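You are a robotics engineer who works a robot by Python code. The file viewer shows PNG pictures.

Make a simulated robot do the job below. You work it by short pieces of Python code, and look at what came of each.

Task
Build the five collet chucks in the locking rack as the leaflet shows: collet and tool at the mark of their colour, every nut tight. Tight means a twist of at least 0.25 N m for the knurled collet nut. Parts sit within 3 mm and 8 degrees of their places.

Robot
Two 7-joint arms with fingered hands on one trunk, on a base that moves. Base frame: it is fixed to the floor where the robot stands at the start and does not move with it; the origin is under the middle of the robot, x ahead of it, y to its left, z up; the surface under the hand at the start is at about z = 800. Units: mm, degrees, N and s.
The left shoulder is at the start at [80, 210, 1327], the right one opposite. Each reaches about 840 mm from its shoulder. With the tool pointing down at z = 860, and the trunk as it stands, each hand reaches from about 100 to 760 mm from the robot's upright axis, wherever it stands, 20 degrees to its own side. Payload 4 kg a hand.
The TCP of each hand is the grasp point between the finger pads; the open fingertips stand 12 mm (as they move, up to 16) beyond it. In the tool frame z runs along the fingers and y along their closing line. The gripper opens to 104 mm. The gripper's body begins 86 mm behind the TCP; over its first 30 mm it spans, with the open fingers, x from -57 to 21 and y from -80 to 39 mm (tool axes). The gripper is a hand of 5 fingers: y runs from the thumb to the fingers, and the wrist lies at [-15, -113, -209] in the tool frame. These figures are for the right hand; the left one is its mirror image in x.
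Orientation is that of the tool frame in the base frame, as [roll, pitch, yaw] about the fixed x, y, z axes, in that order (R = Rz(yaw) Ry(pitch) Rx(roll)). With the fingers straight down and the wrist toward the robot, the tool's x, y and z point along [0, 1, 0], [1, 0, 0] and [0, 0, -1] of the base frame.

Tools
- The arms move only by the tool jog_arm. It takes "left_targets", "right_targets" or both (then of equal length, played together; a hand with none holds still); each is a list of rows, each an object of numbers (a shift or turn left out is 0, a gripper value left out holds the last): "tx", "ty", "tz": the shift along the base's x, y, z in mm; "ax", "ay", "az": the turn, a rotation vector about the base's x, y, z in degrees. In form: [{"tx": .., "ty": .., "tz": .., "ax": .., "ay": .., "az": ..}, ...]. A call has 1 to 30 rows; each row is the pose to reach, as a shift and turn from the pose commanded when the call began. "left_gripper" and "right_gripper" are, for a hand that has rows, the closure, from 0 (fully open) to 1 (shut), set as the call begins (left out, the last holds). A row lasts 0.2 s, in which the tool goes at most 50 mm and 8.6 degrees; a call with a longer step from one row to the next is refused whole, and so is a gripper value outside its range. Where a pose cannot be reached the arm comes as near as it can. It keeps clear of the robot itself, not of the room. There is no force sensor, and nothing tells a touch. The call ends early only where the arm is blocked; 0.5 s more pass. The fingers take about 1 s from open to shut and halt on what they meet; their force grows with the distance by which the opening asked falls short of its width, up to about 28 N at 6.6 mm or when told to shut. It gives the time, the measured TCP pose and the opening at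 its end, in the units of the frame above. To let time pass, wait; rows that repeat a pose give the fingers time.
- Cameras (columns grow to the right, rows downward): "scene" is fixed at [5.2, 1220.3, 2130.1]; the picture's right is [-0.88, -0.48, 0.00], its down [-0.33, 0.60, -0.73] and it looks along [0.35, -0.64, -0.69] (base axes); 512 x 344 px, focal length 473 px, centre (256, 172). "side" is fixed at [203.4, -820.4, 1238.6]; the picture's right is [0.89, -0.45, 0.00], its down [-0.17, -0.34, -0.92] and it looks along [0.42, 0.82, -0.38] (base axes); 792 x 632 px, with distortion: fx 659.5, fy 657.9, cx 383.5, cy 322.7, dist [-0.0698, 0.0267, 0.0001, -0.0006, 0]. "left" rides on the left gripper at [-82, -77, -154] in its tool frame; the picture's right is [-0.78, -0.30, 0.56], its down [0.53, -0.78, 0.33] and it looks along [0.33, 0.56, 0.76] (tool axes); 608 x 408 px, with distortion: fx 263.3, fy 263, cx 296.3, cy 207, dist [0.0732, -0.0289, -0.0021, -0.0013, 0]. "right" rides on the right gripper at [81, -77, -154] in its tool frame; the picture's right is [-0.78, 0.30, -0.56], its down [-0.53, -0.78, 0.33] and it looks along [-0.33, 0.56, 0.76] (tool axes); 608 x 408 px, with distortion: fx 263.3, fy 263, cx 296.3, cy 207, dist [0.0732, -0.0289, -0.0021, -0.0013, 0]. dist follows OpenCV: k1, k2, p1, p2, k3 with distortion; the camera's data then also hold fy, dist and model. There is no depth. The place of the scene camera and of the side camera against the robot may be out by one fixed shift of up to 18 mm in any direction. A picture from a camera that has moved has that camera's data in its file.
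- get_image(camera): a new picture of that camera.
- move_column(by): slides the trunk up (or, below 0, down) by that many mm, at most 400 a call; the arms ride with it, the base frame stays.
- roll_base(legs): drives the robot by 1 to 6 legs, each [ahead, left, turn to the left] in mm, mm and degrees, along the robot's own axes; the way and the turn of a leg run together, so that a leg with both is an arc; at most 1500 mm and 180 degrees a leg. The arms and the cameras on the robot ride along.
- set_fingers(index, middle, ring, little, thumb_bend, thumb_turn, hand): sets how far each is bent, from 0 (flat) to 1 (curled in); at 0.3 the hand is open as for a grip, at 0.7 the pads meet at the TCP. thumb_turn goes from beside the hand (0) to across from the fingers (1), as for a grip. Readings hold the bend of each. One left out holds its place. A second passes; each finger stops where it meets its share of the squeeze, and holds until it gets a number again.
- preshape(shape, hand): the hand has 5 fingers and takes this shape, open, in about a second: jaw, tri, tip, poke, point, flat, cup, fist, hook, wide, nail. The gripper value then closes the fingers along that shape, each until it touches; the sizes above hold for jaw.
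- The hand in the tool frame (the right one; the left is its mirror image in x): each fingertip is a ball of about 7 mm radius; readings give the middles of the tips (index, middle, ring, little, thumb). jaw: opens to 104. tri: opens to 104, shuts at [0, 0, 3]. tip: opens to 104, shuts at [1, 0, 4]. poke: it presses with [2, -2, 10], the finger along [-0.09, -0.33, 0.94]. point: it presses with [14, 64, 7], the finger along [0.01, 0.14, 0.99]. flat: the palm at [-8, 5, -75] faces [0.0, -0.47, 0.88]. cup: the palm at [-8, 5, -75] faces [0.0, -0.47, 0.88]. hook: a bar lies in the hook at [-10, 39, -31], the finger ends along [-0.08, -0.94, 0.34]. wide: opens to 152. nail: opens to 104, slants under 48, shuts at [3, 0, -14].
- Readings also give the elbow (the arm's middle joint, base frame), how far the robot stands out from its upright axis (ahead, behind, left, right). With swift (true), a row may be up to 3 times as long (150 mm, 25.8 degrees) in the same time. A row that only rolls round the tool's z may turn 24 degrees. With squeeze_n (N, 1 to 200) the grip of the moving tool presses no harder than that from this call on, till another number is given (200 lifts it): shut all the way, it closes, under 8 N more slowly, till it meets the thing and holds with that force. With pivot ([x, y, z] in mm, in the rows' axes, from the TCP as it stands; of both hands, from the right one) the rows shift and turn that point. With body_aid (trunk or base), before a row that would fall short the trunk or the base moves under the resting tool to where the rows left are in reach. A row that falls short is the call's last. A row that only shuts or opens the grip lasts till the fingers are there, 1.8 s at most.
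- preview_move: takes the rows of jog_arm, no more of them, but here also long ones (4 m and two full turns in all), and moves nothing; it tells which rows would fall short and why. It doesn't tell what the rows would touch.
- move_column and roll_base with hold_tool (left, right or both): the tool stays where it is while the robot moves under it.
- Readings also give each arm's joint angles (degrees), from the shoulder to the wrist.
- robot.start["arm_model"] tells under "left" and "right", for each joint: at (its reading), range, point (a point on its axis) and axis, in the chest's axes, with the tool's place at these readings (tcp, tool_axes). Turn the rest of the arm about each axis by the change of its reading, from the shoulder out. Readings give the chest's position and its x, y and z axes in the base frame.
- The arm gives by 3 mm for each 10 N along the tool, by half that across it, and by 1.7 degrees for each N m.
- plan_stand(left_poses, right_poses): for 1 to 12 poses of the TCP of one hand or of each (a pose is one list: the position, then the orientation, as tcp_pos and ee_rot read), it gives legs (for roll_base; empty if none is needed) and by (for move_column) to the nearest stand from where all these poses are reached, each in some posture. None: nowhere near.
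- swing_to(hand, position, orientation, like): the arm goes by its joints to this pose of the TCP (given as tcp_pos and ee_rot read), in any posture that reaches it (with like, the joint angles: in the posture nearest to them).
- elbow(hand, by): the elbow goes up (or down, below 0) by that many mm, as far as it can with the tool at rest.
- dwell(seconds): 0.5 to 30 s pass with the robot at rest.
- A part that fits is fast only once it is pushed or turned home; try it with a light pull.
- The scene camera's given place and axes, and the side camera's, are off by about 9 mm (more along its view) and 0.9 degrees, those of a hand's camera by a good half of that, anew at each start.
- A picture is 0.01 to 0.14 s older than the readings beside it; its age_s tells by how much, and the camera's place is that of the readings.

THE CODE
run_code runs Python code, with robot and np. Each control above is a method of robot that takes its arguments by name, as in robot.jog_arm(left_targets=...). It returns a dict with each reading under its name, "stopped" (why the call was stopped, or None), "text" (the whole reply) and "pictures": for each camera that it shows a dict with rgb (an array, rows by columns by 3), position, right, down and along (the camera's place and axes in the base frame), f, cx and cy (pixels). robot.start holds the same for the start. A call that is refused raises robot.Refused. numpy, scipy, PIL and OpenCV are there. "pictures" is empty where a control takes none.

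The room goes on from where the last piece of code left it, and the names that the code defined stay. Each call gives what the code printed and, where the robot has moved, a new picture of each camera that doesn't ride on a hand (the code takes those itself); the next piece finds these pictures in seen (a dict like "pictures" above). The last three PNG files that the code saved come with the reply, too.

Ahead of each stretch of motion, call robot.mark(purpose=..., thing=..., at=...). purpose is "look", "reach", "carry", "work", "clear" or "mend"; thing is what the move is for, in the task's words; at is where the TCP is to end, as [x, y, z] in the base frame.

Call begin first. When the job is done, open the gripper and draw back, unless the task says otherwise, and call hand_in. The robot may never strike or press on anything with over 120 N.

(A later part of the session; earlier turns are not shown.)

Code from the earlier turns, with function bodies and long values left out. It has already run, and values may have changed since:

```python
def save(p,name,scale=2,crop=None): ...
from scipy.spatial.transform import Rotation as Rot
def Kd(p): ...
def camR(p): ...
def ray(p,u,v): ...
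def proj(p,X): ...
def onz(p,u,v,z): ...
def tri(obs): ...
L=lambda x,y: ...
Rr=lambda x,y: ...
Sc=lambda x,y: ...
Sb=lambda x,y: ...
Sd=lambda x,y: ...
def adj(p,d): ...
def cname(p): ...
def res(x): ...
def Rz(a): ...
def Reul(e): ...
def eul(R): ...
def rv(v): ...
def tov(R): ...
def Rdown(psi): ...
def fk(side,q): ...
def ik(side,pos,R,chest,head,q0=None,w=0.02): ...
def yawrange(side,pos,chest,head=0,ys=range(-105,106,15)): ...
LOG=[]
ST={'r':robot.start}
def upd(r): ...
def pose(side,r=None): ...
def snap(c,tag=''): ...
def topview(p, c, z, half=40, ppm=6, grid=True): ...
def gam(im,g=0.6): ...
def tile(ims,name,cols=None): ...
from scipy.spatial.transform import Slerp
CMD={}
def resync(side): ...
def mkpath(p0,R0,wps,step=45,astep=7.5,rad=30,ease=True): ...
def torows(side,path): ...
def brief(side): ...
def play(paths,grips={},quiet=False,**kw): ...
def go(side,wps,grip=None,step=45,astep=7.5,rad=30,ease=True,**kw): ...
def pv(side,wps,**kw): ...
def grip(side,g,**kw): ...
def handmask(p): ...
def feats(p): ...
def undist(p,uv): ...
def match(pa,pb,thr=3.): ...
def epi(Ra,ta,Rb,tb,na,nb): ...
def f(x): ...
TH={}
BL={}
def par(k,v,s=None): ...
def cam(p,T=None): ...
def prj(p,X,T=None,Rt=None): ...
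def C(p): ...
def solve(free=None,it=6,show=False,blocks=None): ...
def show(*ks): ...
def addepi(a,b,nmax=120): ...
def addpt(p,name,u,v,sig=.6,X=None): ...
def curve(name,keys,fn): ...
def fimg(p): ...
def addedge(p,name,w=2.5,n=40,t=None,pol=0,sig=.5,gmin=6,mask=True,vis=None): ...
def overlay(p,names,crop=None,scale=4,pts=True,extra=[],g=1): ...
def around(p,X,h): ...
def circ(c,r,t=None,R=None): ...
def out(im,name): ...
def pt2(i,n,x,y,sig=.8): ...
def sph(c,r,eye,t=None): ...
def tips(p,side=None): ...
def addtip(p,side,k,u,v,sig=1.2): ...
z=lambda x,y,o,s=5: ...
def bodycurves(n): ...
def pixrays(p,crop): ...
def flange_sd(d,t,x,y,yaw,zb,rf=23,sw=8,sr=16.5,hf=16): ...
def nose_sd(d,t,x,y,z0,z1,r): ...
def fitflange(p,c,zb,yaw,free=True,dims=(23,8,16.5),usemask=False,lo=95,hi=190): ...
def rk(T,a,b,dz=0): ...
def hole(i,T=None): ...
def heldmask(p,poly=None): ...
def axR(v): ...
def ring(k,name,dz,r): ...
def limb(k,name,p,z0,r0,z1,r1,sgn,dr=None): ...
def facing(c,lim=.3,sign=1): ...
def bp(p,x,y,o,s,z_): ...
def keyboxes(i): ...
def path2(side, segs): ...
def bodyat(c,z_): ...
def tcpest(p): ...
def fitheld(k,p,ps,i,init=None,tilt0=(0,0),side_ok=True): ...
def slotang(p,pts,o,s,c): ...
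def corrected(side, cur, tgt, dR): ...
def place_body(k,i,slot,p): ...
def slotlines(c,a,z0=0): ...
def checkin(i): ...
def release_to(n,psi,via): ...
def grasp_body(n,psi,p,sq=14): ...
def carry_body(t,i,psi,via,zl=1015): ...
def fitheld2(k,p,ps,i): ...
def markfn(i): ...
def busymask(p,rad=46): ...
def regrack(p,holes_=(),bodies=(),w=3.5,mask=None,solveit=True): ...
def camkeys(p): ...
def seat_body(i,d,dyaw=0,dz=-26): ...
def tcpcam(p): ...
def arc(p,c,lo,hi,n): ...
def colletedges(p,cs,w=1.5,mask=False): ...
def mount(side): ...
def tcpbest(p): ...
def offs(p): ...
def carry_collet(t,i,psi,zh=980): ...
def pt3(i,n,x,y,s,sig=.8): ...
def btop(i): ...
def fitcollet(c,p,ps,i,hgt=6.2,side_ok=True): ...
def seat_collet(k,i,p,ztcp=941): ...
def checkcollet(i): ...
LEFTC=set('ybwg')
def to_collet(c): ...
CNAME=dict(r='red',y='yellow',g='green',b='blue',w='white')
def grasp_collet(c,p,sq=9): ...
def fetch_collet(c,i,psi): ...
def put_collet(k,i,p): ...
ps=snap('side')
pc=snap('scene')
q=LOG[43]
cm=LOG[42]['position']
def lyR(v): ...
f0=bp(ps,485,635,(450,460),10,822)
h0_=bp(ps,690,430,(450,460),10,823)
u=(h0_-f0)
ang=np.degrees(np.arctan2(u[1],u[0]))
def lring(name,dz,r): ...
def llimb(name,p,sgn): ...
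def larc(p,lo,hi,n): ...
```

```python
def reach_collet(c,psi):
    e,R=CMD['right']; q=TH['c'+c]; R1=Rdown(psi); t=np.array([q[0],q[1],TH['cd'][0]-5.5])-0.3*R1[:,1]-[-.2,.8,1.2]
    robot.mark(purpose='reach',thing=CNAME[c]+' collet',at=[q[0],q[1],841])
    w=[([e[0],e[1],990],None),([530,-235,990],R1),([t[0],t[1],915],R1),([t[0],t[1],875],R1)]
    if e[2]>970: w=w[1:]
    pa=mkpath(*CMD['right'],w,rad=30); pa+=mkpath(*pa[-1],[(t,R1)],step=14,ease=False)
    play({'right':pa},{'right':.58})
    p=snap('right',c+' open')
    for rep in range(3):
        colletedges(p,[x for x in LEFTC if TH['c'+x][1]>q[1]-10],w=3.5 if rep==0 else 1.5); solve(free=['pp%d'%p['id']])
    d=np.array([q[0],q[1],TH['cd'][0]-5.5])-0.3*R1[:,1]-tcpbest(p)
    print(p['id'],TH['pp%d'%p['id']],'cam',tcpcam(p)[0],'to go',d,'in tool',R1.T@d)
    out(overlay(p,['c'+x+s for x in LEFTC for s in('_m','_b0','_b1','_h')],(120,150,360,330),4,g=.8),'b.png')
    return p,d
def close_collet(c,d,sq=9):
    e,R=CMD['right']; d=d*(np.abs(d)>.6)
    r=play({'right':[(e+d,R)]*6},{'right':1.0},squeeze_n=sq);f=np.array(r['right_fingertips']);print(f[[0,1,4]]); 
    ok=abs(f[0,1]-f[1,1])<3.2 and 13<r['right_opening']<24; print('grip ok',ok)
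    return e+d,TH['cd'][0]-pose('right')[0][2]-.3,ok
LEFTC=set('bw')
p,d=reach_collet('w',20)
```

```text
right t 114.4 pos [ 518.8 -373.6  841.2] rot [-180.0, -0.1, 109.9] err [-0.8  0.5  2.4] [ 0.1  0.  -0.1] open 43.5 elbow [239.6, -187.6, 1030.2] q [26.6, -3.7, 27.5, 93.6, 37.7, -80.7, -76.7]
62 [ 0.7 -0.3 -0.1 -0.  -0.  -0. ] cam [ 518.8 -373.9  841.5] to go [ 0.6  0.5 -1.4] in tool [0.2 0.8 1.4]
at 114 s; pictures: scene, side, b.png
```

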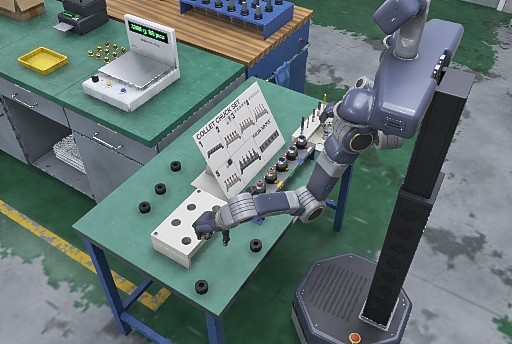

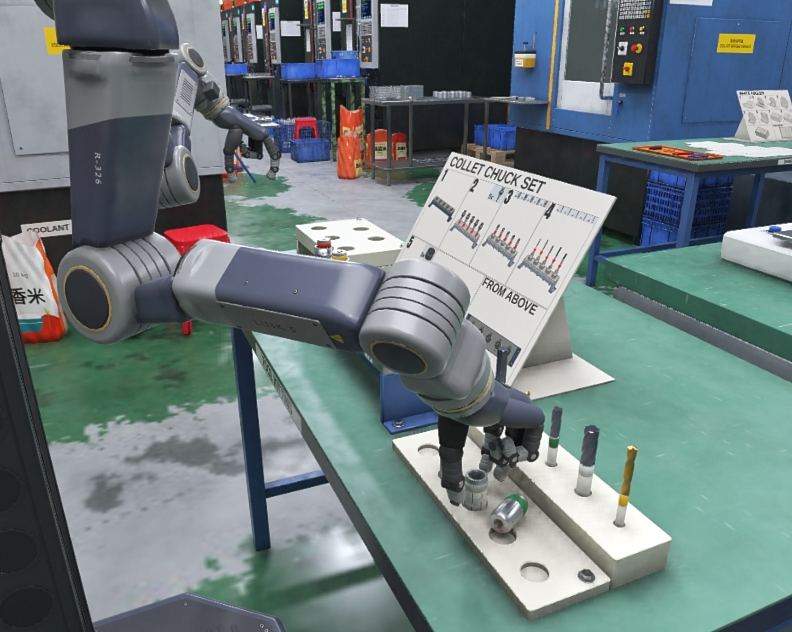

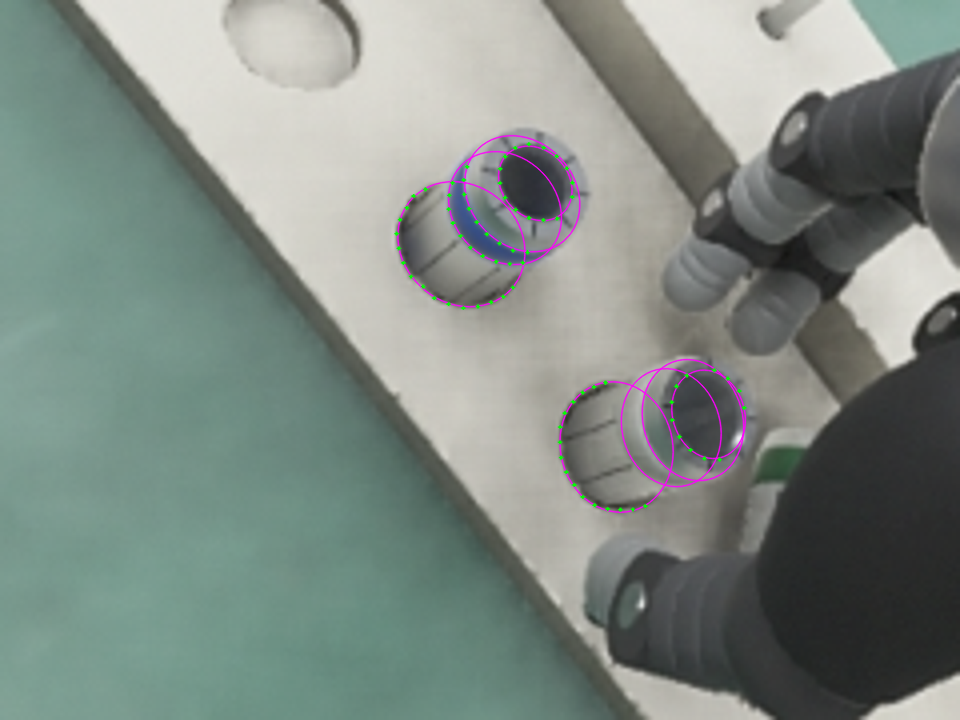

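```python
t,hgt,ok=close_collet('w',d+0.7*CMD['right'][1][:,1])
if ok:
    LEFTC.discard('w')
    p,ps=carry_collet(t,4,0,zh=977);print(p['id'],ps['id'])
    regrack(p,w=3.5)
    k,b=fitcollet('w',p,ps,4,hgt)
```

```text
right t 116.1 pos [ 519.5 -372.9  840.7] rot [179.9, 0.0, 109.8] err [-1.4  0.5  3.3] [ 0.  -0.1 -0.2] open 15.8 elbow [239.6, -187.6, 1030.2] q [26.5, -3.6, 27.3, 93.3, 37.7, -80.3, -76.7]
[[  8.9  16.    3.2]
 [ -8.9  12.7   4.6]
 [ -0.4 -16.5   3.3]]
grip ok False
at 116 s; pictures: scene, side
```

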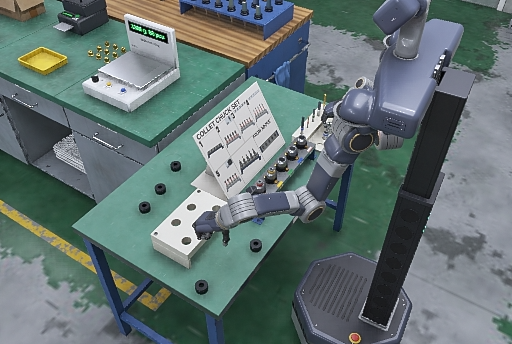

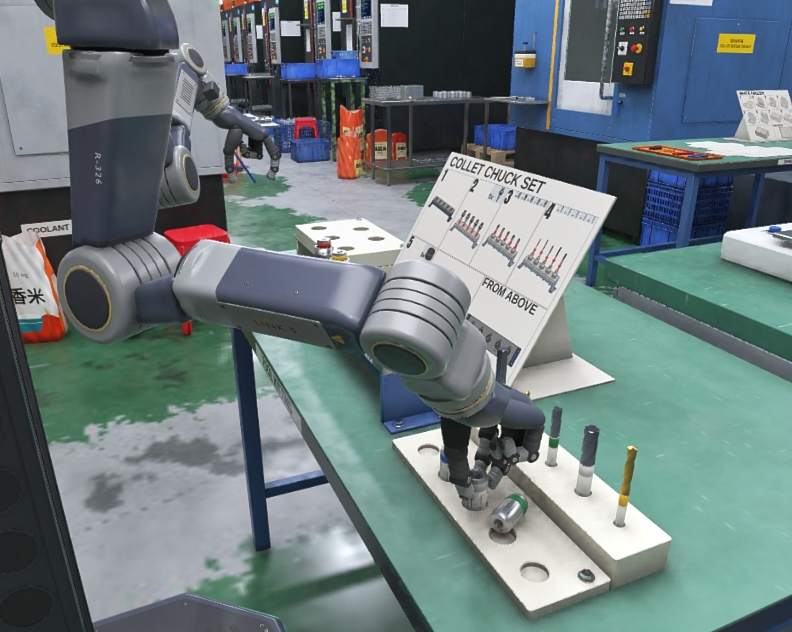

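```python
p=snap('right','w shut')
for rep in range(3):
    colletedges(p,['b'],w=3.5 if rep==0 else 1.5); solve(free=['pp%d'%p['id']])
def inhand(p,c,hgt):
    k='I%d'%p['id']; tc,Rc=tcpcam(p); TH.pop(k,None); par(k,[*(tc+[0,0,hgt]),0,0],[2,2,.7,1,1]); ring(k,k+'_m',0,TH['c'+c][2])
    for w in(3,1.5): addedge(p,k+'_m',w=w,n=20,pol=-1,mask=False); solve(free=[k])
    BL.pop(('e',p['id'],k+'_m'),None); v=Rc.T@(TH[k][:3]-tc); print(p['id'],c,'in tool',v,'tips',np.array(p['rd']['right_fingertips'])[[0,1,4]].tolist())
    T=np.array(p['rd']['right_fingertips'])@Rc.T+tc
    return overlay(p,[k+'_m'],(250,205,335,300),7,g=.7,extra=[sph(T[j],7,cam(p)[1]) for j in(0,1,4)])
tile([inhand(p,'w',4.7),inhand(LOG[46],'r',5.5),inhand(LOG[53],'y',3)],'a.png')
```

```text
63 w in tool [ 1.1 -0.  -4.4] tips [[8.9, 16.0, 3.2], [-8.9, 12.7, 4.6], [-0.4, -16.5, 3.3]]
46 r in tool [ 0.7  0.7 -5.5] tips [[8.9, 13.6, 2.7], [-8.5, 12.7, 3.0], [1.3, -15.6, 2.5]]
53 y in tool [-0.9 -1.4 -2.6] tips [[7.9, 12.0, 3.9], [-8.6, 12.7, 3.6], [-0.4, -16.5, 3.4]]
at 116 s; pictures: a.png
```

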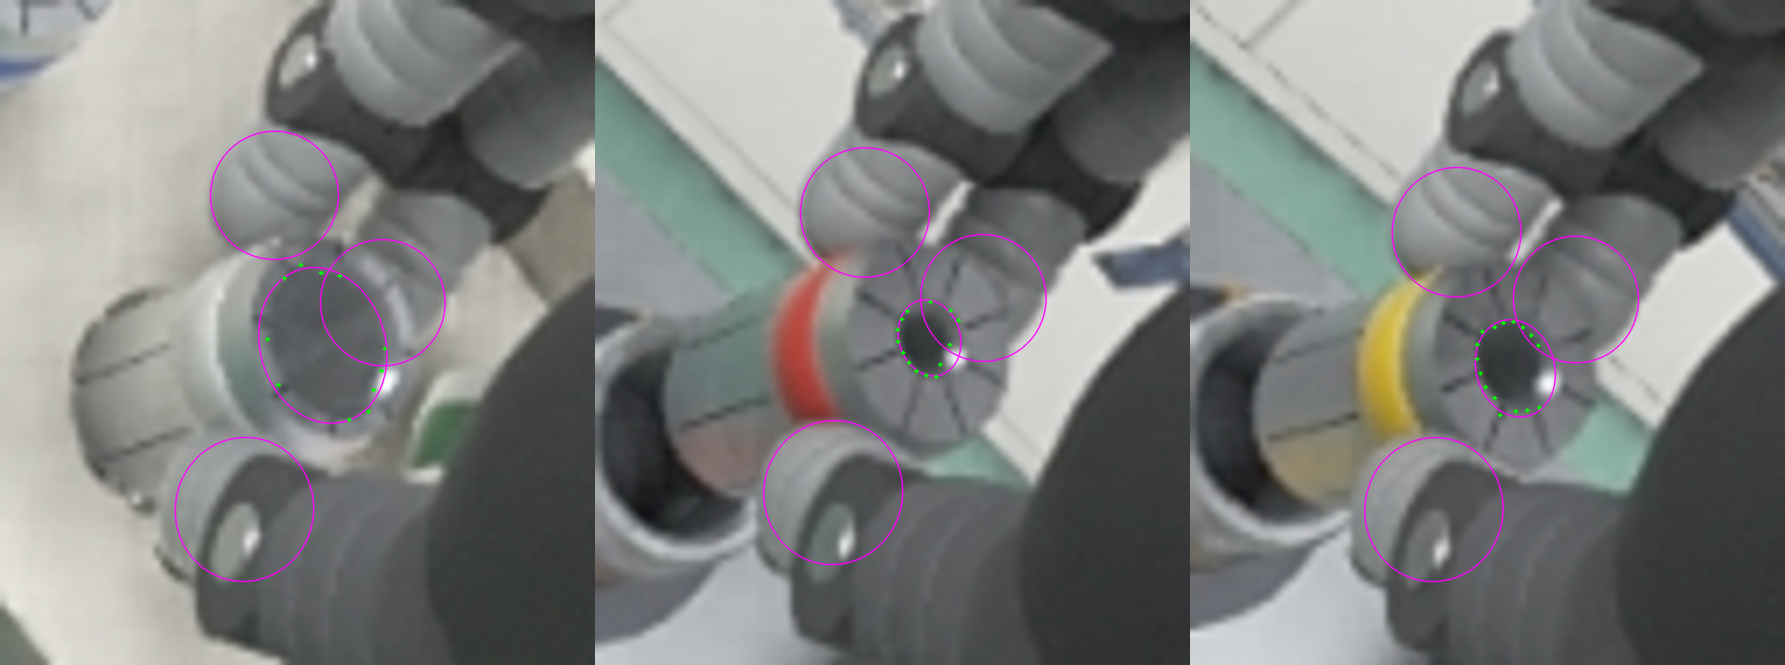

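```python
def carry_collet(t,i,psi,zh=977):
    R=Rdown(psi); h=hole(i); e=np.array([h[0],h[1],zh])
    robot.mark(purpose='carry',thing='collet',at=[h[0],h[1],943])
    r=play({'right':[(t+[0,0,dz],CMD['right'][1]) for dz in(3,9,18)]},quiet=True);f=np.array(r['right_fingertips']);print(f[[0,1,4]].tolist(),r['right_opening'])
    if abs(f[0,1]-f[1,1])>4.5 or r['right_opening']<12: print('grip drifting'); return None,None
    w=[([t[0],t[1],905],None),([530,max(t[1]+40,-235),997],None),([e[0],e[1]-15,997],R),(e,R)]
    r=go('right',w,rad=30,step=40);print(r['right_fingertips'])
    return snap('right','chover%d'%i),snap('side','chover%d'%i)
p,ps=carry_collet(t,4,0)
if p is not None:
    LEFTC.discard('w');print(p['id'],ps['id'])
    regrack(p,w=3.5)
    k,b=fitcollet('w',p,ps,4,4.4)
```

```text
[[8.7, 15.6, 3.8], [-8.9, 12.7, 4.6], [0.8, -15.6, 2.3]] 15.3
right t 119.7 pos [ 560.4 -140.2  979.8] rot [179.8, 0.2, 90.2] err [0.7 1.2 2.8] [-0.2 -0.2  0.2] open 15.4 elbow [192.8, -214.8, 1038.0] q [-1.9, -10.7, -13.6, 127.2, -11.3, -80.4, 12.5]
[[7.4, 15.4, 4.0], [-9.7, 13.6, 4.2], [-24.9, -4.7, -66.2], [-37.2, -6.2, -69.8], [-0.9, -16.3, 3.2]]
64 65
reg 64 [0, 0, 20, 20, 22, 0, 0] [0.51, 1.12, -0.07, 0.01, -0.01, 0.08] [0.27, 0.28, 0.44, 0.06, 0.06, 0.04]
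held [ 559.9 -139.2  985.8    0.5   -2. ] bottom [ 561.3 -138.8  945.9] bore [ 560.6 -141.8  931.5] tcp [ 560.2 -139.8  980.1] offs [0.4 1.6 3.1] [40.   9.7]
at 120 s; pictures: scene, side, a.png
```

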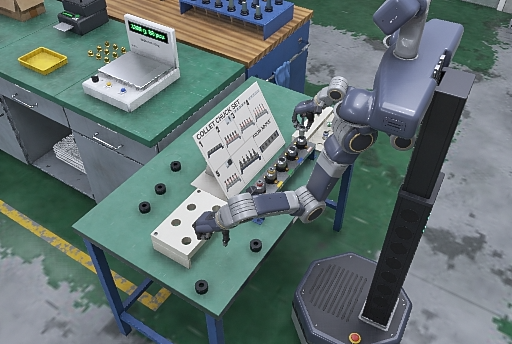

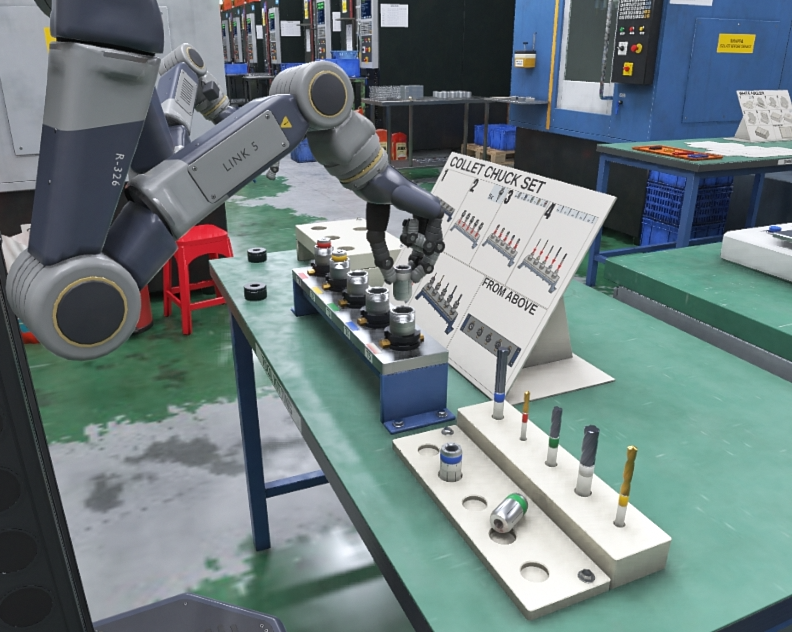

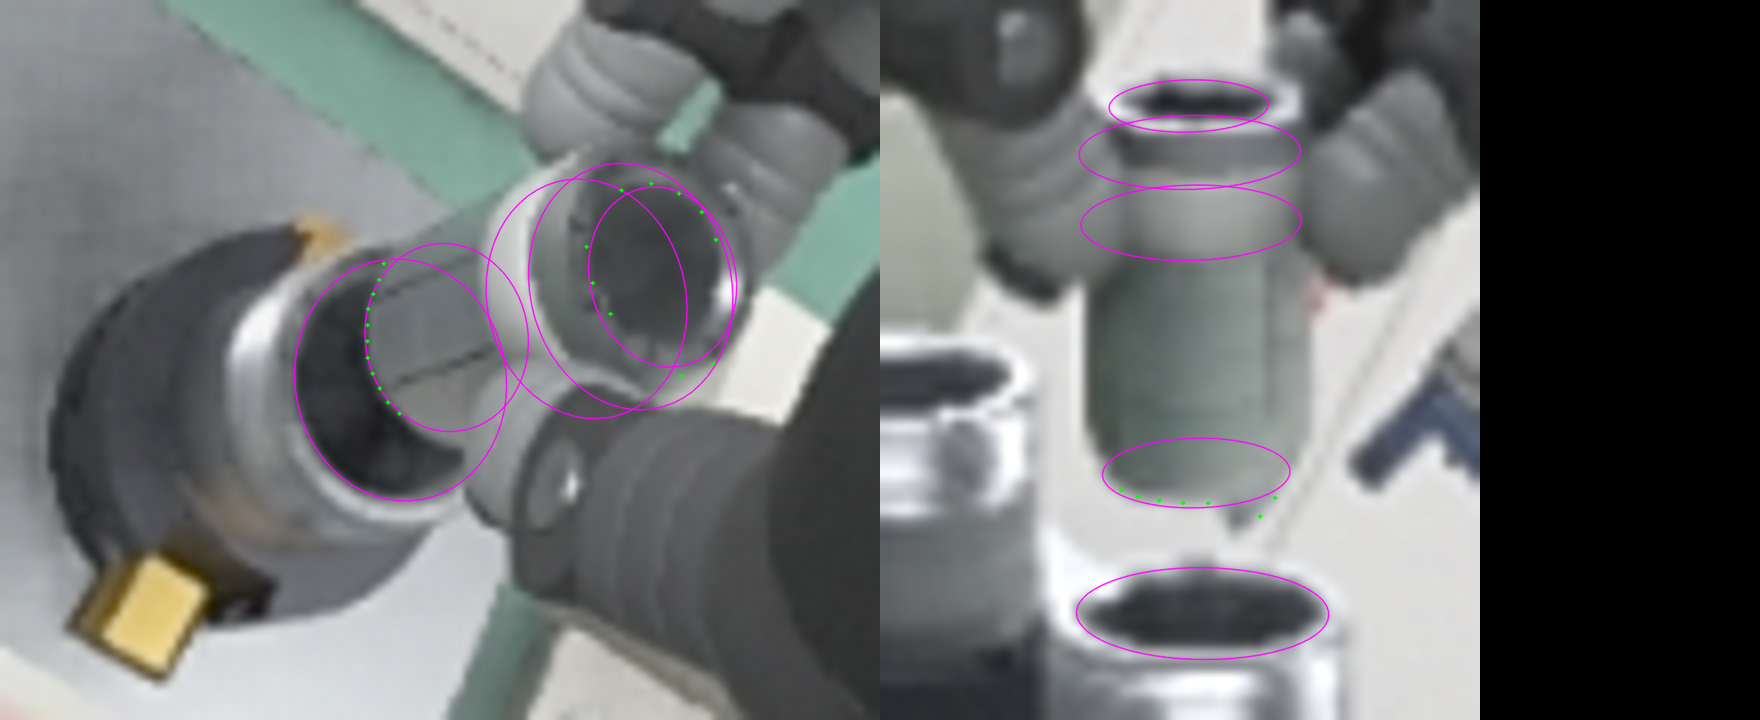

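```python
p,ps=put_collet(k,4,p)
```

```text
right t 121.2 pos [ 559.1 -143.3  942.9] rot [179.7, 0.2, 90.2] err [-0.4  1.   2.7] [-0.2 -0.3  0.2] open 16.1 elbow [168.9, -215.9, 1043.6] q [-1.4, -15.4, -12.1, 122.6, -11.0, -70.9, 11.9]
[[7.4, 15.6, 2.9], [-9.7, 13.6, 4.2], [-24.9, -4.7, -66.2], [-37.2, -6.2, -69.8], [-0.9, -16.3, 3.2]]
right t 122.0 pos [ 559.1 -142.7  943.9] rot [179.8, 0.2, 90.2] err [-0.4  1.6  1.7] [-0.2 -0.2  0.2] open 22.6 elbow [168.2, -218.1, 1046.5] q [-1.4, -15.2, -12.1, 122.7, -11.0, -71.3, 12.0]
66 67
at 122 s; pictures: scene, side, a.png
```

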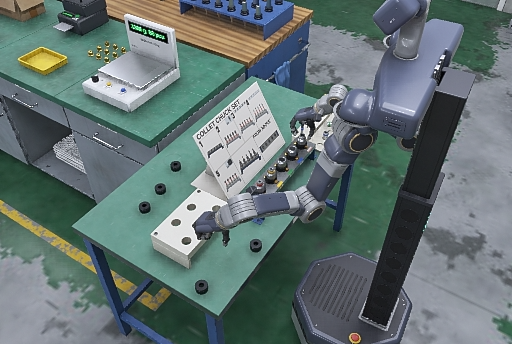

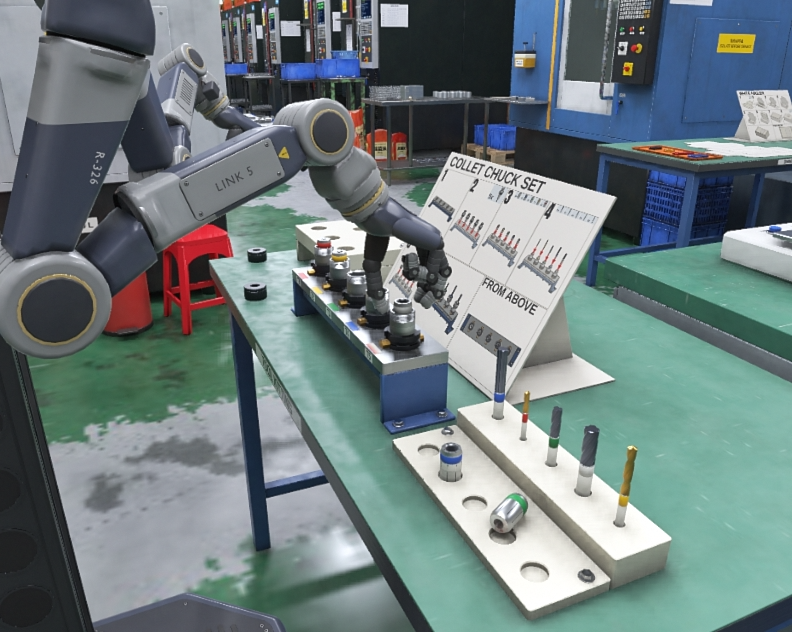

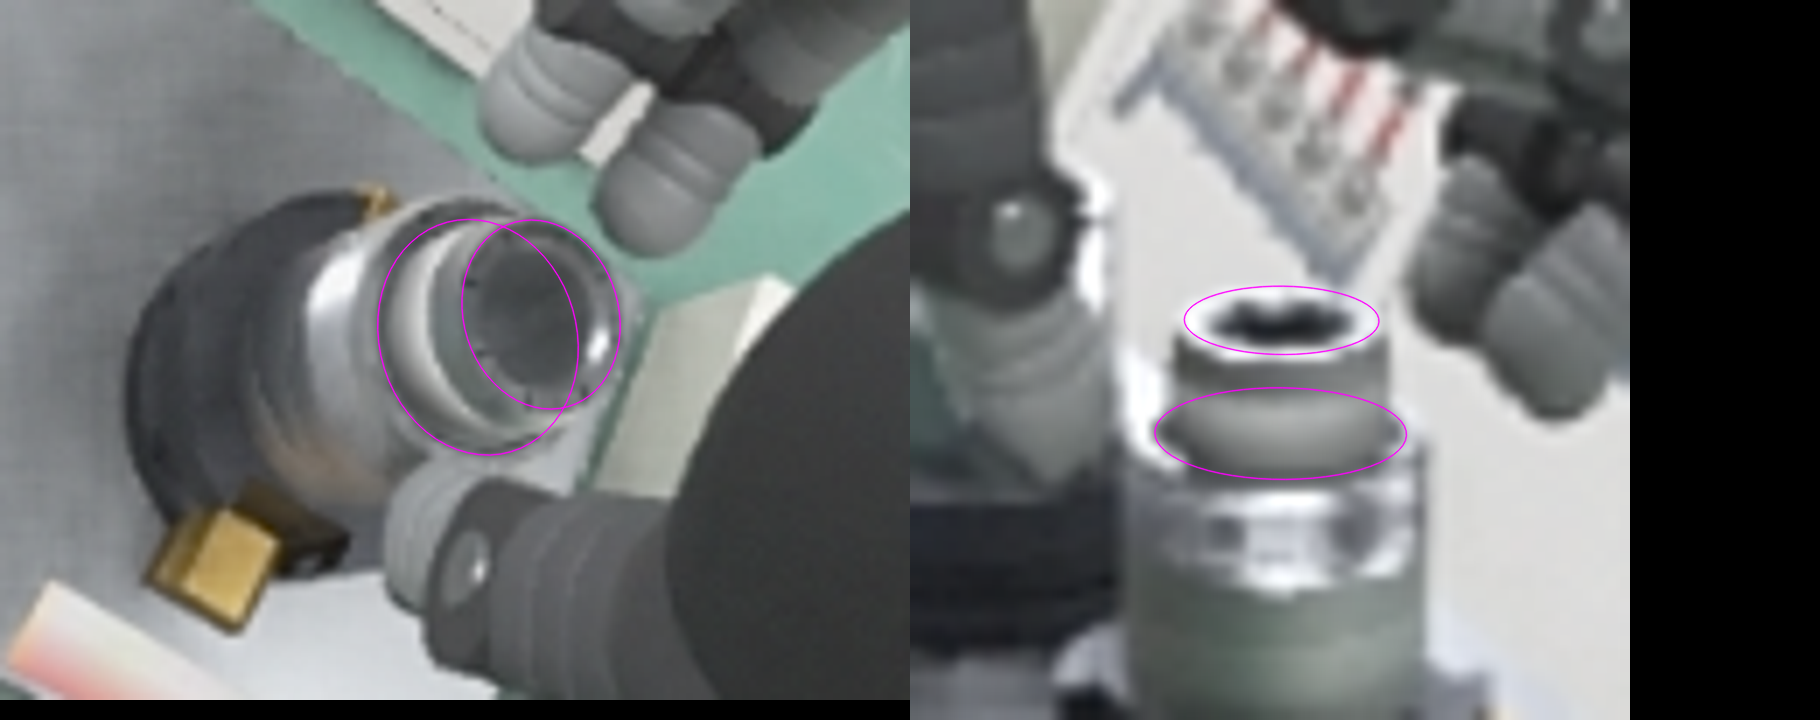

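```python
def Rxz(x,z_):
    x=np.array(x,float);z_=np.array(z_,float);return np.c_[x,np.cross(z_,x),z_]
al=np.radians(17);U=lyR(TH['LG'])[:,2].copy();U[2]=0;U/=np.linalg.norm(U);ez=np.array([0,0,1.])
Rpick=Rxz(np.cos(al)*U-np.sin(al)*ez,-np.cos(al)*ez-np.sin(al)*U)
def Rplace(phi):
    f=Rz(phi)@[1,0,0]; return Rxz(np.cos(al)*ez+np.sin(al)*f,np.cos(al)*f-np.sin(al)*ez)
G=TH['LG'][:3]-8.5*U
print(G,eul(Rpick),eul(Rplace(5)))
e,R=CMD['right']
w=[([e[0],e[1],990],None),([535,-330,985],Rdown(-35)),(G+[0,0,70],Rpick),(G,Rpick),(G+[0,0,130],Rpick),([510,-200,1010],Rplace(15)),([570,14,990],Rplace(5)),([570,14,945],Rplace(5))]
r=pv('right',w)
ch=np.array(ST['r']['chest position']);q=np.array(ST['r']['right_joint angles'])
for pp_,RR in mkpath(e,R,w,step=90,astep=20,ease=False):
    q,err,pts=ik('right',pp_,RR,ch,0,q);print(pp_,q.round(0),round(err,1),'elbow',pts[3].round(0),'wrist',pts[5].round(0))
```

```text
[ 541.7 -408.4  823.1] [180.  17.  25.] [180. -73.   5.]
right hand would fall short: row 24, 25, 26, 30 (row 24: joint 7 at its end (1 is at the shoulder); short by 9.0 mm and 4.0 degrees; another posture of the arm reaches the last pose; with body_aid the robot looks for a place from which the rows are in reach)
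right fingertips at the last pose, as now bent (base frame): [[578.0, -13.0, 954.0], [573.0, -14.0, 937.0], [505.0, 15.0, 940.0], [495.0, 15.0, 931.0], [569.0, 44.0, 946.0]]
[ 554.3 -183.2  989. ] [  2. -12.  -9. 130. -10. -82.  12.] 0.0 elbow [ 187. -209. 1037.] wrist [ 440. -183. 1198.]
[ 542.9 -270.   986.6] [ 10. -13.   0. 131.  -8. -81.  12.] 0.0 elbow [ 180. -193. 1040.] wrist [ 433. -238. 1196.]
[ 536.4 -345.5  966.5] [ 15.  -9.   5. 124. -15. -82.  19.] 0.0 elbow [ 201. -189. 1034.] wrist [ 452. -274. 1178.]
[ 540.2 -390.2  914.4] [ 13.  -2.   3. 107. -32. -84.  35.] 0.0 elbow [ 236. -200. 1028.] wrist [ 510. -279. 1123.]
[ 541.7 -408.4  846.5] [ 13.   0.   3.  91. -38. -78.  47.] 0.0 elbow [ 248. -203. 1027.] wrist [ 536. -286. 1051.]
[ 541.7 -408.4  917.7] [ 13.   3.   3. 102. -38. -89.  38.] 0.0 elbow [ 263. -206. 1027.] wrist [ 536. -286. 1122.]
[ 537.6 -381.5  960.4] [ 13.  -2.   3. 116. -32. -91.  41.] 0.0 elbow [ 240. -201. 1028.] wrist [ 496. -272. 1168.]
[ 530.9 -337.3  972.5] [ 14. -18.   0. 127. -24. -77.  57.] 0.0 elbow [ 161. -181. 1047.] wrist [ 427. -250. 1168.]
[ 524.1 -292.4  984.8] [ 17. -38.  -5. 132. -25. -50.  75.] 0.0 elbow [  76. -151. 1101.] wrist [ 365. -222. 1148.]
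[ 517.2 -247.5  997. ] [ 33. -56. -13. 129. -28. -12.  83.] 0.0 elbow [  47.  -70. 1175.] wrist [ 316. -188. 1110.]
[ 513.  -202.1 1007.2] [ 41. -63. -15. 117. -21.  20.  83.] 0.0 elbow [  54.  -31. 1209.] wrist [ 287. -145. 1057.]
[ 533.1 -117.6 1002.3] [ 43. -64. -35. 107.  14.  32.  38.] 0.0 elbow [  57.  -27. 1210.] wrist [ 311.  -46. 1049.]
[556.7 -33.5 994.4] [ 54. -64. -49.  90.  17.  47.  26.] 0.0 elbow [  93.    6. 1207.] wrist [ 340.   53. 1041.]
[570.  14. 945.] [ 64. -58. -54.  69.  15.  58.  29.] 0.0 elbow [ 139.   21. 1180.] wrist [356. 109. 992.]
at 122 s; pictures: scene, side
```

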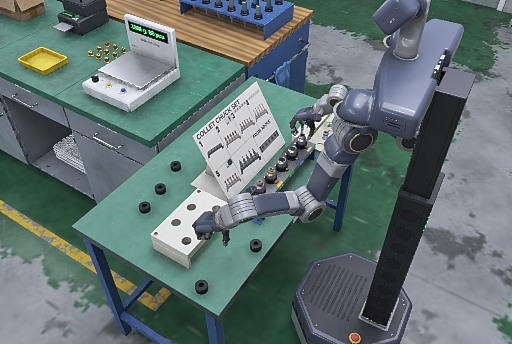

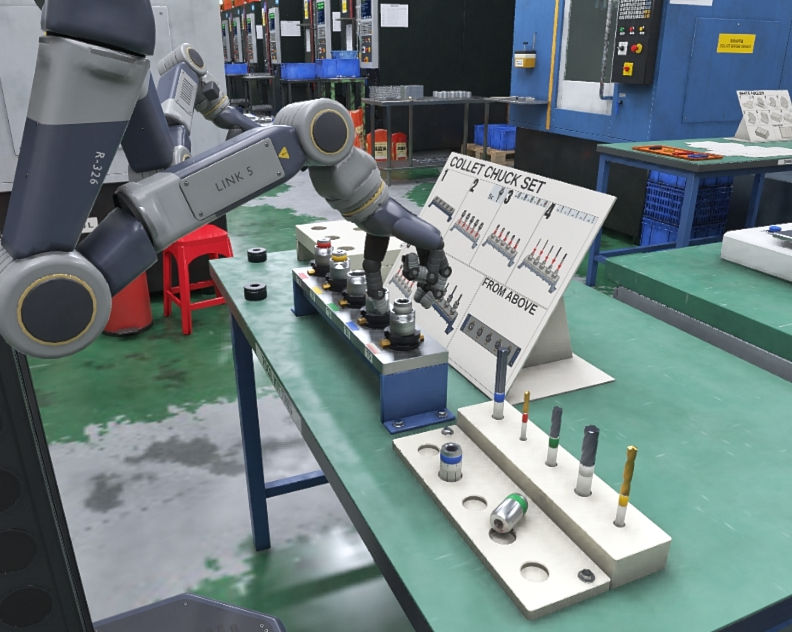

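```python
def pvq(side,w,**kw):
    path=mkpath(*CMD[side],w,**kw)
    if len(path)>30: path=[path[int(i)] for i in np.linspace(0,len(path)-1,30)]
    t=robot.preview_move(**{side+'_targets':torows(side,path)})['text']; return t.split('\n')[0][:260]
def slerp(R0,R1,f): return Slerp([0,1],Rot.from_matrix(np.array([R0,R1])))(f).as_matrix()
pre=[([e[0],e[1],990],None),(G+[0,0,70],Rpick),(G,Rpick),(G+[0,0,130],Rpick)]
for phi in (0,15,30,45,60):
    Rp=Rplace(phi)
    for f in (0,.3,.6):
        Rm=slerp(Rz(phi-25)@Rpick,Rp,f)
        w=pre+[([530,-200,1010],slerp(Rpick,Rm,.4)),([565,0,1010],Rm),([570,14,995],Rp),([570,14,947],Rp)]
        print(phi,f,pvq('right',w))
def postures(side,pos,R,n=14):
    rs=np.random.RandomState(1);res=[]
    for i in range(n):
        q0=np.array([rs.uniform(-60,60),rs.uniform(0,50),rs.uniform(-60,30),90,rs.uniform(-120,120),rs.choice([-70,70]),rs.uniform(-150,150)])
        q,err,pts=ik(side,pos,R,ch,0,q0)
        if err<1.5 and pts[3][1]<-150: print('   ',q.round(0),'elbow',pts[3].round(0))
for phi in(5,30): print(phi);postures('right',[570,14,947],Rplace(phi))
```

```text
0 0 right hand would fall short: row 30 (row 30: joint 1, 7 at its end (1 is at the shoulder); short by 39.0 mm and 3.0 degrees; another posture of the arm reaches the last pose; with body_aid the robot looks for a place from which the rows are in reach)
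0 0.3 right hand would fall short: row 30 (row 30: joint 7 at its end (1 is at the shoulder); short by 42.0 mm and 3.0 degrees; another posture of the arm reaches the last pose; with body_aid the robot looks for a place from which the rows are in reach)
0 0.6 right hand would fall short: row 30 (row 30: joint 7 at its end (1 is at the shoulder); short by 41.0 mm and 3.0 degrees; another posture of the arm reaches the last pose; with body_aid the robot looks for a place from which the rows are in reach)
15 0 right hand would fall short: row 30 (row 30: joint 7 at its end (1 is at the shoulder); short by 28.0 mm and 2.0 degrees; another posture of the arm reaches the last pose; with body_aid the robot looks for a place from which the rows are in reach)
15 0.3 right hand would fall short: row 30 (row 30: joint 7 at its end (1 is at the shoulder); short by 30.0 mm and 2.0 degrees; another posture of the arm reaches the last pose; with body_aid the robot looks for a place from which the rows are in reach)
15 0.6 right hand would fall short: row 29, 30 (row 29: joint 7 at its end (1 is at the shoulder); short by 8.0 mm and 1.0 degrees; another posture of the arm reaches the last pose; with body_aid the robot looks for a place from which the rows are in reach)
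30 0 right hand would fall short: row 30 (row 30: joint 7 at its end (1 is at the shoulder); short by 20.0 mm and 2.0 degrees; another posture of the arm reaches the last pose; with body_aid the robot looks for a place from which the rows are in reach)
30 0.3 right hand would fall short: row 30 (row 30: joint 7 at its end (1 is at the shoulder); short by 21.0 mm and 2.0 degrees; another posture of the arm reaches the last pose; with body_aid the robot looks for a place from which the rows are in reach)
30 0.6 right hand would fall short: row 30 (row 30: joint 7 at its end (1 is at the shoulder); short by 20.0 mm and 0.0 degrees; another posture of the arm reaches the last pose; with body_aid the robot looks for a place from which the rows are in reach)
45 0 right hand would fall short: row 30 (row 30: joint 7 at its end (1 is at the shoulder); short by 15.0 mm and 1.0 degrees; another posture of the arm reaches the last pose; with body_aid the robot looks for a place from which the rows are in reach)
45 0.3 right hand would fall short: row 30 (row 30: joint 7 at its end (1 is at the shoulder); short by 16.0 mm and 1.0 degrees; another posture of the arm reaches the last pose; with body_aid the robot looks for a place from which the rows are in reach)
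45 0.6 right hand would fall short: row 30 (row 30: joint 7 at its end (1 is at the shoulder); short by 15.0 mm and 0.0 degrees; another posture of the arm reaches the last pose; with body_aid the robot looks for a place from which the rows are in reach)
60 0 right hand would fall short: row 30 (row 30: joint 7 at its end (1 is at the shoulder); short by 15.0 mm and 1.0 degrees; another posture of the arm reaches the last pose; with body_aid the robot looks for a place from which the rows are in reach)
60 0.3 right hand would fall short: row 30 (row 30: joint 7 at its end (1 is at the shoulder); short by 11.0 mm and 1.0 degrees; another posture of the arm reaches the last pose; with body_aid the robot looks for a place from which the rows are in reach)
60 0.6 every row is in reach
5
    [-62.  10. -15.  70. 110. 106.   5.] elbow [ 287. -181. 1028.]
    [-51.  11. -29.  70. 114. 108.   6.] elbow [ 299. -184. 1029.]
    [-61.  10. -16.  70. 110. 106.   5.] elbow [ 288. -181. 1028.]
30
    [  24.   25. -126.   88.  -51. -102. -170.] elbow [ 388. -279. 1061.]
    [  7. -23. -53.  88.  78.  56.  -1.] elbow [ 140. -209. 1055.]
    [-42. -11. -24.  88.  96.  73.  -2.] elbow [ 218. -263. 1036.]
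    [ 22. -32. -54.  88.  62.  45.   4.] elbow [ 104. -160. 1079.]
    [   4.   40. -128.   88.  -28. -113. -156.] elbow [ 466. -238. 1104.]
    [  1. -20. -52.  88.  81.  59.  -2.] elbow [ 152. -221. 1049.]
at 122 s; pictures: scene, side
```

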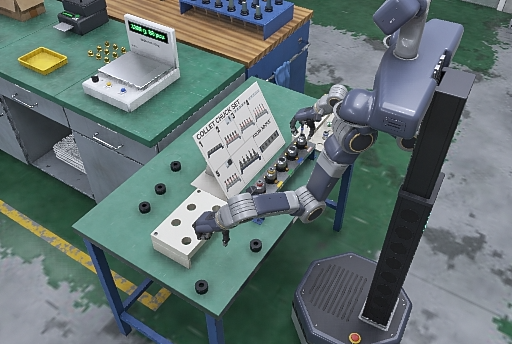

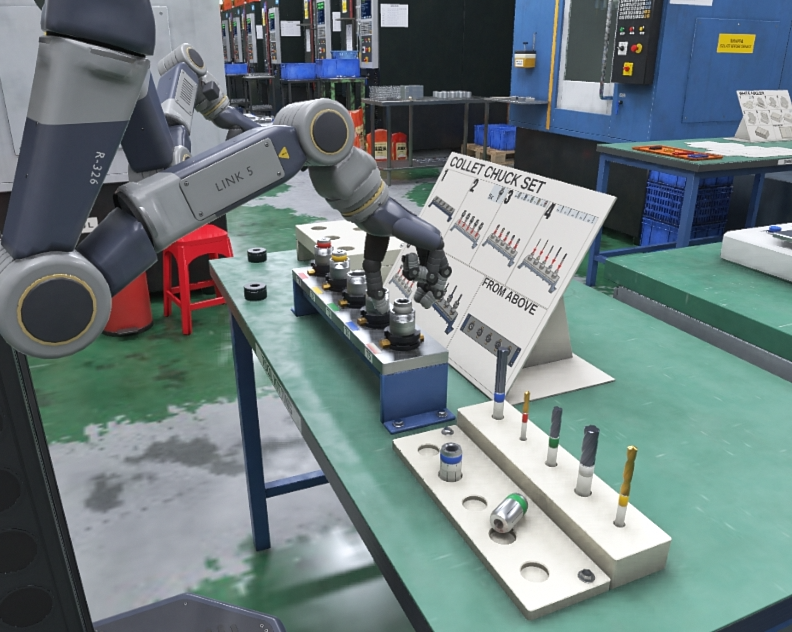

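```python
def handmodel(side,half,shape='tri'):
    # capsules (a,b,r) in the tool frame of the right hand; half = |y| of the tip centres
    f=(half-13)/25.
    dip=np.array([0,30+17*f,-8]);pip=np.array([0,36+13*f,-34]);mcp=np.array([0,26,-74]);tip=np.array([0,half,3.5])
    caps=[]
    def finger(x0,x1,pts):
        xs=np.linspace(x0,x1,len(pts)); P_=[np.array([x,p[1],p[2]],float) for x,p in zip(xs,pts)]
        for a,b,r_ in zip(P_[:-1],P_[1:],(7.5,9,10)): caps.append((a,b,r_))
    curl=[(0,-7,-60),(0,-9,-39),(0,16,-35),(0,26,-74)]
    finger(9 if shape=='tri' else 2,13,[tip,dip,pip,mcp])
    finger(-9,-8,[tip,dip,pip,mcp] if shape=='tri' else curl)
    finger(-25,-28,curl);finger(-37,-48,[(0,-7,-66),(0,-8,-47),(0,12,-44),(0,20,-78)])
    tt=np.array([0,-half-1,3]);ip=np.array([0,-26-20*f,-16]);mc=np.array([3,-33-14*f,-50]);bs=np.array([6,-29,-95.])
    caps+=[(tt,ip,8),(ip,mc,10),(mc,bs,16)]
    for x in(8,-12,-32,-44): caps.append((np.array([x,22,-78.]),np.array([x*.6-6,-40,-125.]),15))
    caps+=[(np.array([-15,-62,-142.]),np.array([-15,-113,-209.]),44),(np.array([83,-80,-160.]),np.array([88,-90,-174.]),17),(np.array([88,-90,-174.]),np.array([-15,-90,-180.]),8)]
    if side=='left': caps=[(a*[-1,1,1],b*[-1,1,1],r_) for a,b,r_ in caps]
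    pts=np.array([np.r_[a+(b-a)*t,r_,i] for i,(a,b,r_) in enumerate(caps) for t in np.linspace(0,1,7)]); return pts
def cyl_d(P_,c,r_,z0,z1):
    dr=np.hypot(P_[:,0]-c[0],P_[:,1]-c[1])-r_; dz=np.maximum(z0-P_[:,2],P_[:,2]-z1); return np.where((dr>0)&(dz>0),np.hypot(dr,dz),np.maximum(dr,dz))
def box_d(P_,c,h,yaw):
    q=np.abs((P_[:,:3]-c)@Rz(yaw))-h; return np.linalg.norm(np.maximum(q,0),axis=1)+np.minimum(q.max(1),0)
def clear(side,pos,R,half,obs,shape='tri'):
    H=handmodel(side,half,shape); W=H[:,:3]@R.T+pos; o={}
    for n,f in obs.items():
        d=f(W)-H[:,3]; o[n]=(round(float(d.min()),0),int(H[d.argmin(),4]))
    return o
TR=dict(r=2,y=3,g=4,b=5,w=6)
OBT={c:(lambda W,c=c:cyl_d(W,TH['p_tt'+c],TR[c],830,TH['p_tt'+c][2])) for c in 'brgwy'}
OBT['block']=lambda W:box_d(W,np.array([608.5,-379,817]),np.array([32,140,16.5]),-3.7)
OBT['tray']=lambda W:box_d(W,np.array([533,-374,806]),np.array([43,140,6]),-3.7)
OBT['bluecollet']=lambda W:cyl_d(W,TH['cb'],11.3,810,845)
OBR={'body%d'%i:(lambda W,i=i:np.minimum(cyl_d(W,hole(i),15.3,885,944 if i in(0,1,4) else 931.5),cyl_d(W,hole(i),29,885,901))) for i in range(5)}
OBR['rack']=lambda W:box_d(W,np.array([569.8,14.3,843]),np.array([44.5,200,42.5]),-3.7)
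for a in (17,24,28,32):
    al=np.radians(a);Rpick=Rxz(np.cos(al)*U-np.sin(al)*ez,-np.cos(al)*ez-np.sin(al)*U)
    print(a,clear('right',G+[0,0,3],Rpick,26,OBT,'tip'))
    for phi in (5,20,35):
        Rp=Rplace(phi);Rm=slerp(Rz(phi-25)@Rpick,Rp,.4)
        w=[([e[0],e[1],990],None),(G+[0,0,70],Rpick),(G,Rpick),(G+[0,0,130],Rpick),([530,-200,1010],slerp(Rpick,Rm,.4)),([565,0,1010],Rm),([570,14,995],Rp),([570,14,946],Rp)]
        print('   ',phi,pvq('right',w)[:110],{k:v for k,v in clear('right',np.array([570,14,946]),Rp,26,OBR,'tip').items() if v[0]<25})
```

```text
17 {'b': (16.0, 20), 'r': (52.0, 14), 'g': (25.0, 15), 'w': (10.0, 2), 'y': (37.0, 2), 'block': (-3.0, 1), 'tray': (3.0, 0), 'bluecollet': (29.0, 14)}
    5 right hand would fall short: row 30 (row 30: joint 7 at its end (1 is at the shoulder); short by 37.0 mm and 3 {'body1': (24.0, 13), 'body2': (10.0, 12), 'body3': (23.0, 1), 'rack': (22.0, 11)}
    20 right hand would fall short: row 30 (row 30: joint 1, 7 at its end (1 is at the shoulder); short by 25.0 mm an {'body2': (10.0, 12), 'body3': (24.0, 1), 'rack': (21.0, 11)}
    35 right hand would fall short: row 30 (row 30: joint 7 at its end (1 is at the shoulder); short by 19.0 mm and 1 {'body2': (10.0, 12), 'body3': (15.0, 11), 'rack': (21.0, 11)}
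24 {'b': (5.0, 20), 'r': (41.0, 14), 'g': (14.0, 15), 'w': (5.0, 2), 'y': (37.0, 2), 'block': (-4.0, 1), 'tray': (3.0, 0), 'bluecollet': (28.0, 14)}
    5 right hand would fall short: row 30 (row 30: joint 1, 7 at its end (1 is at the shoulder); short by 6.0 mm and {'body2': (10.0, 12), 'body3': (24.0, 1)}
    20 every row is in reach {'body2': (10.0, 12)}
    35 every row is in reach {'body2': (10.0, 12), 'body3': (18.0, 8)}
28 {'b': (6.0, 20), 'r': (35.0, 14), 'g': (7.0, 15), 'w': (3.0, 2), 'y': (37.0, 2), 'block': (-5.0, 1), 'tray': (3.0, 0), 'bluecollet': (27.0, 14)}
    5 every row is in reach {'body2': (9.0, 12), 'body3': (24.0, 1)}
    20 every row is in reach {'body2': (9.0, 12)}
    35 every row is in reach {'body2': (9.0, 12), 'body3': (19.0, 8)}
32 {'b': (11.0, 20), 'r': (29.0, 19), 'g': (1.0, 15), 'w': (1.0, 2), 'y': (37.0, 2), 'block': (-6.0, 1), 'tray': (3.0, 0), 'bluecollet': (26.0, 14)}
    5 every row is in reach {'body2': (9.0, 12), 'body3': (24.0, 1)}
    20 every row is in reach {'body2': (9.0, 12)}
    35 every row is in reach {'body2': (9.0, 12), 'body3': (21.0, 8)}
at 122 s; pictures: scene, side
```

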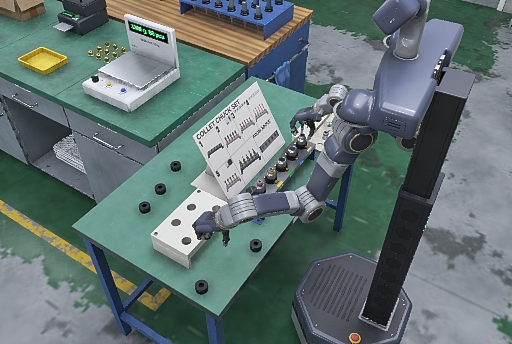

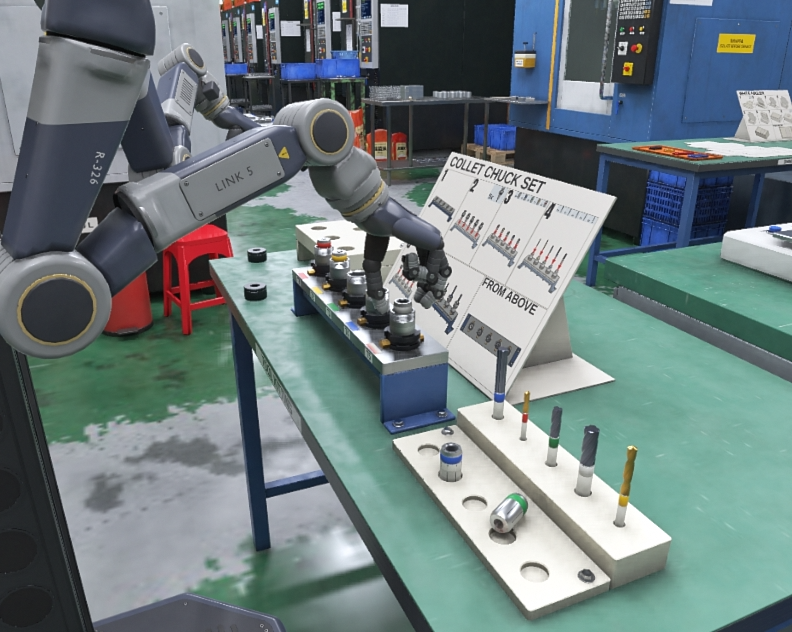

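```python
al=np.radians(23);Rpick=Rxz(np.cos(al)*U-np.sin(al)*ez,-np.cos(al)*ez-np.sin(al)*U);G=TH['LG'][:3]-11.5*U
print(clear('right',G+[0,0,3],Rpick,22.5,OBT,'tip'))
Rp=Rplace(26);Rm=slerp(Rz(1)@Rpick,Rp,.4)
w=[([e[0],e[1],990],None),(G+[0,0,70],Rpick),(G,Rpick),(G+[0,0,130],Rpick),([530,-200,1010],slerp(Rpick,Rm,.4)),([565,0,1010],Rm),([570,14,995],Rp),([570,14,944],Rp)]
print(pvq('right',w))
robot.mark(purpose='mend',thing='green collet',at=[float(x) for x in G+[0,0,3]])
go('right',[([e[0],e[1],985],None)],quiet=True)
r=upd(robot.preshape(shape='tip',hand='right'));print(r['right_fingertips'],r['right_opening'])
r=go('right',[([535,-380,975],slerp(CMD['right'][1],Rpick,.8)),(G+[0,0,85],Rpick),(G+[0,0,45],Rpick)],grip=.7);print(r['right_fingertips'])
p=snap('right','g lying');ps=snap('side');print(p['id'],ps['id'])
out(overlay(p,['LG_b0','LG_b1','LG_f2','LG_m']+['cb'+s for s in('_m','_h')],None,2.2),'r.png')
```

```text
{'b': (4.0, 20), 'r': (46.0, 14), 'g': (18.0, 15), 'w': (8.0, 2), 'y': (39.0, 2), 'block': (-1.0, 1), 'tray': (3.0, 0), 'bluecollet': (29.0, 14)}
every row is in reach
[[0.1, 55.2, 4.1], [-9.3, -2.2, -43.4], [-24.9, -7.1, -55.5], [-36.0, -8.2, -62.0], [-0.6, -58.4, 2.0]] 98.2
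right t 126.8 pos [ 536.7 -408.8  869.9] rot [-179.9, 23.4, 25.2] err [-2.3  0.9  1.8] [-0.1  0.4  0.2] open 31.3 elbow [260.5, -208.5, 1027.6] q [12.1, 2.4, 1.6, 91.8, -41.9, -85.6, 43.4]
[[1.4, 23.2, 4.0], [-9.4, -4.2, -47.3], [-24.9, -7.1, -55.5], [-36.0, -8.2, -62.0], [-0.1, -24.3, 3.5]]
68 69
at 127 s; pictures: scene, side, r.png
```

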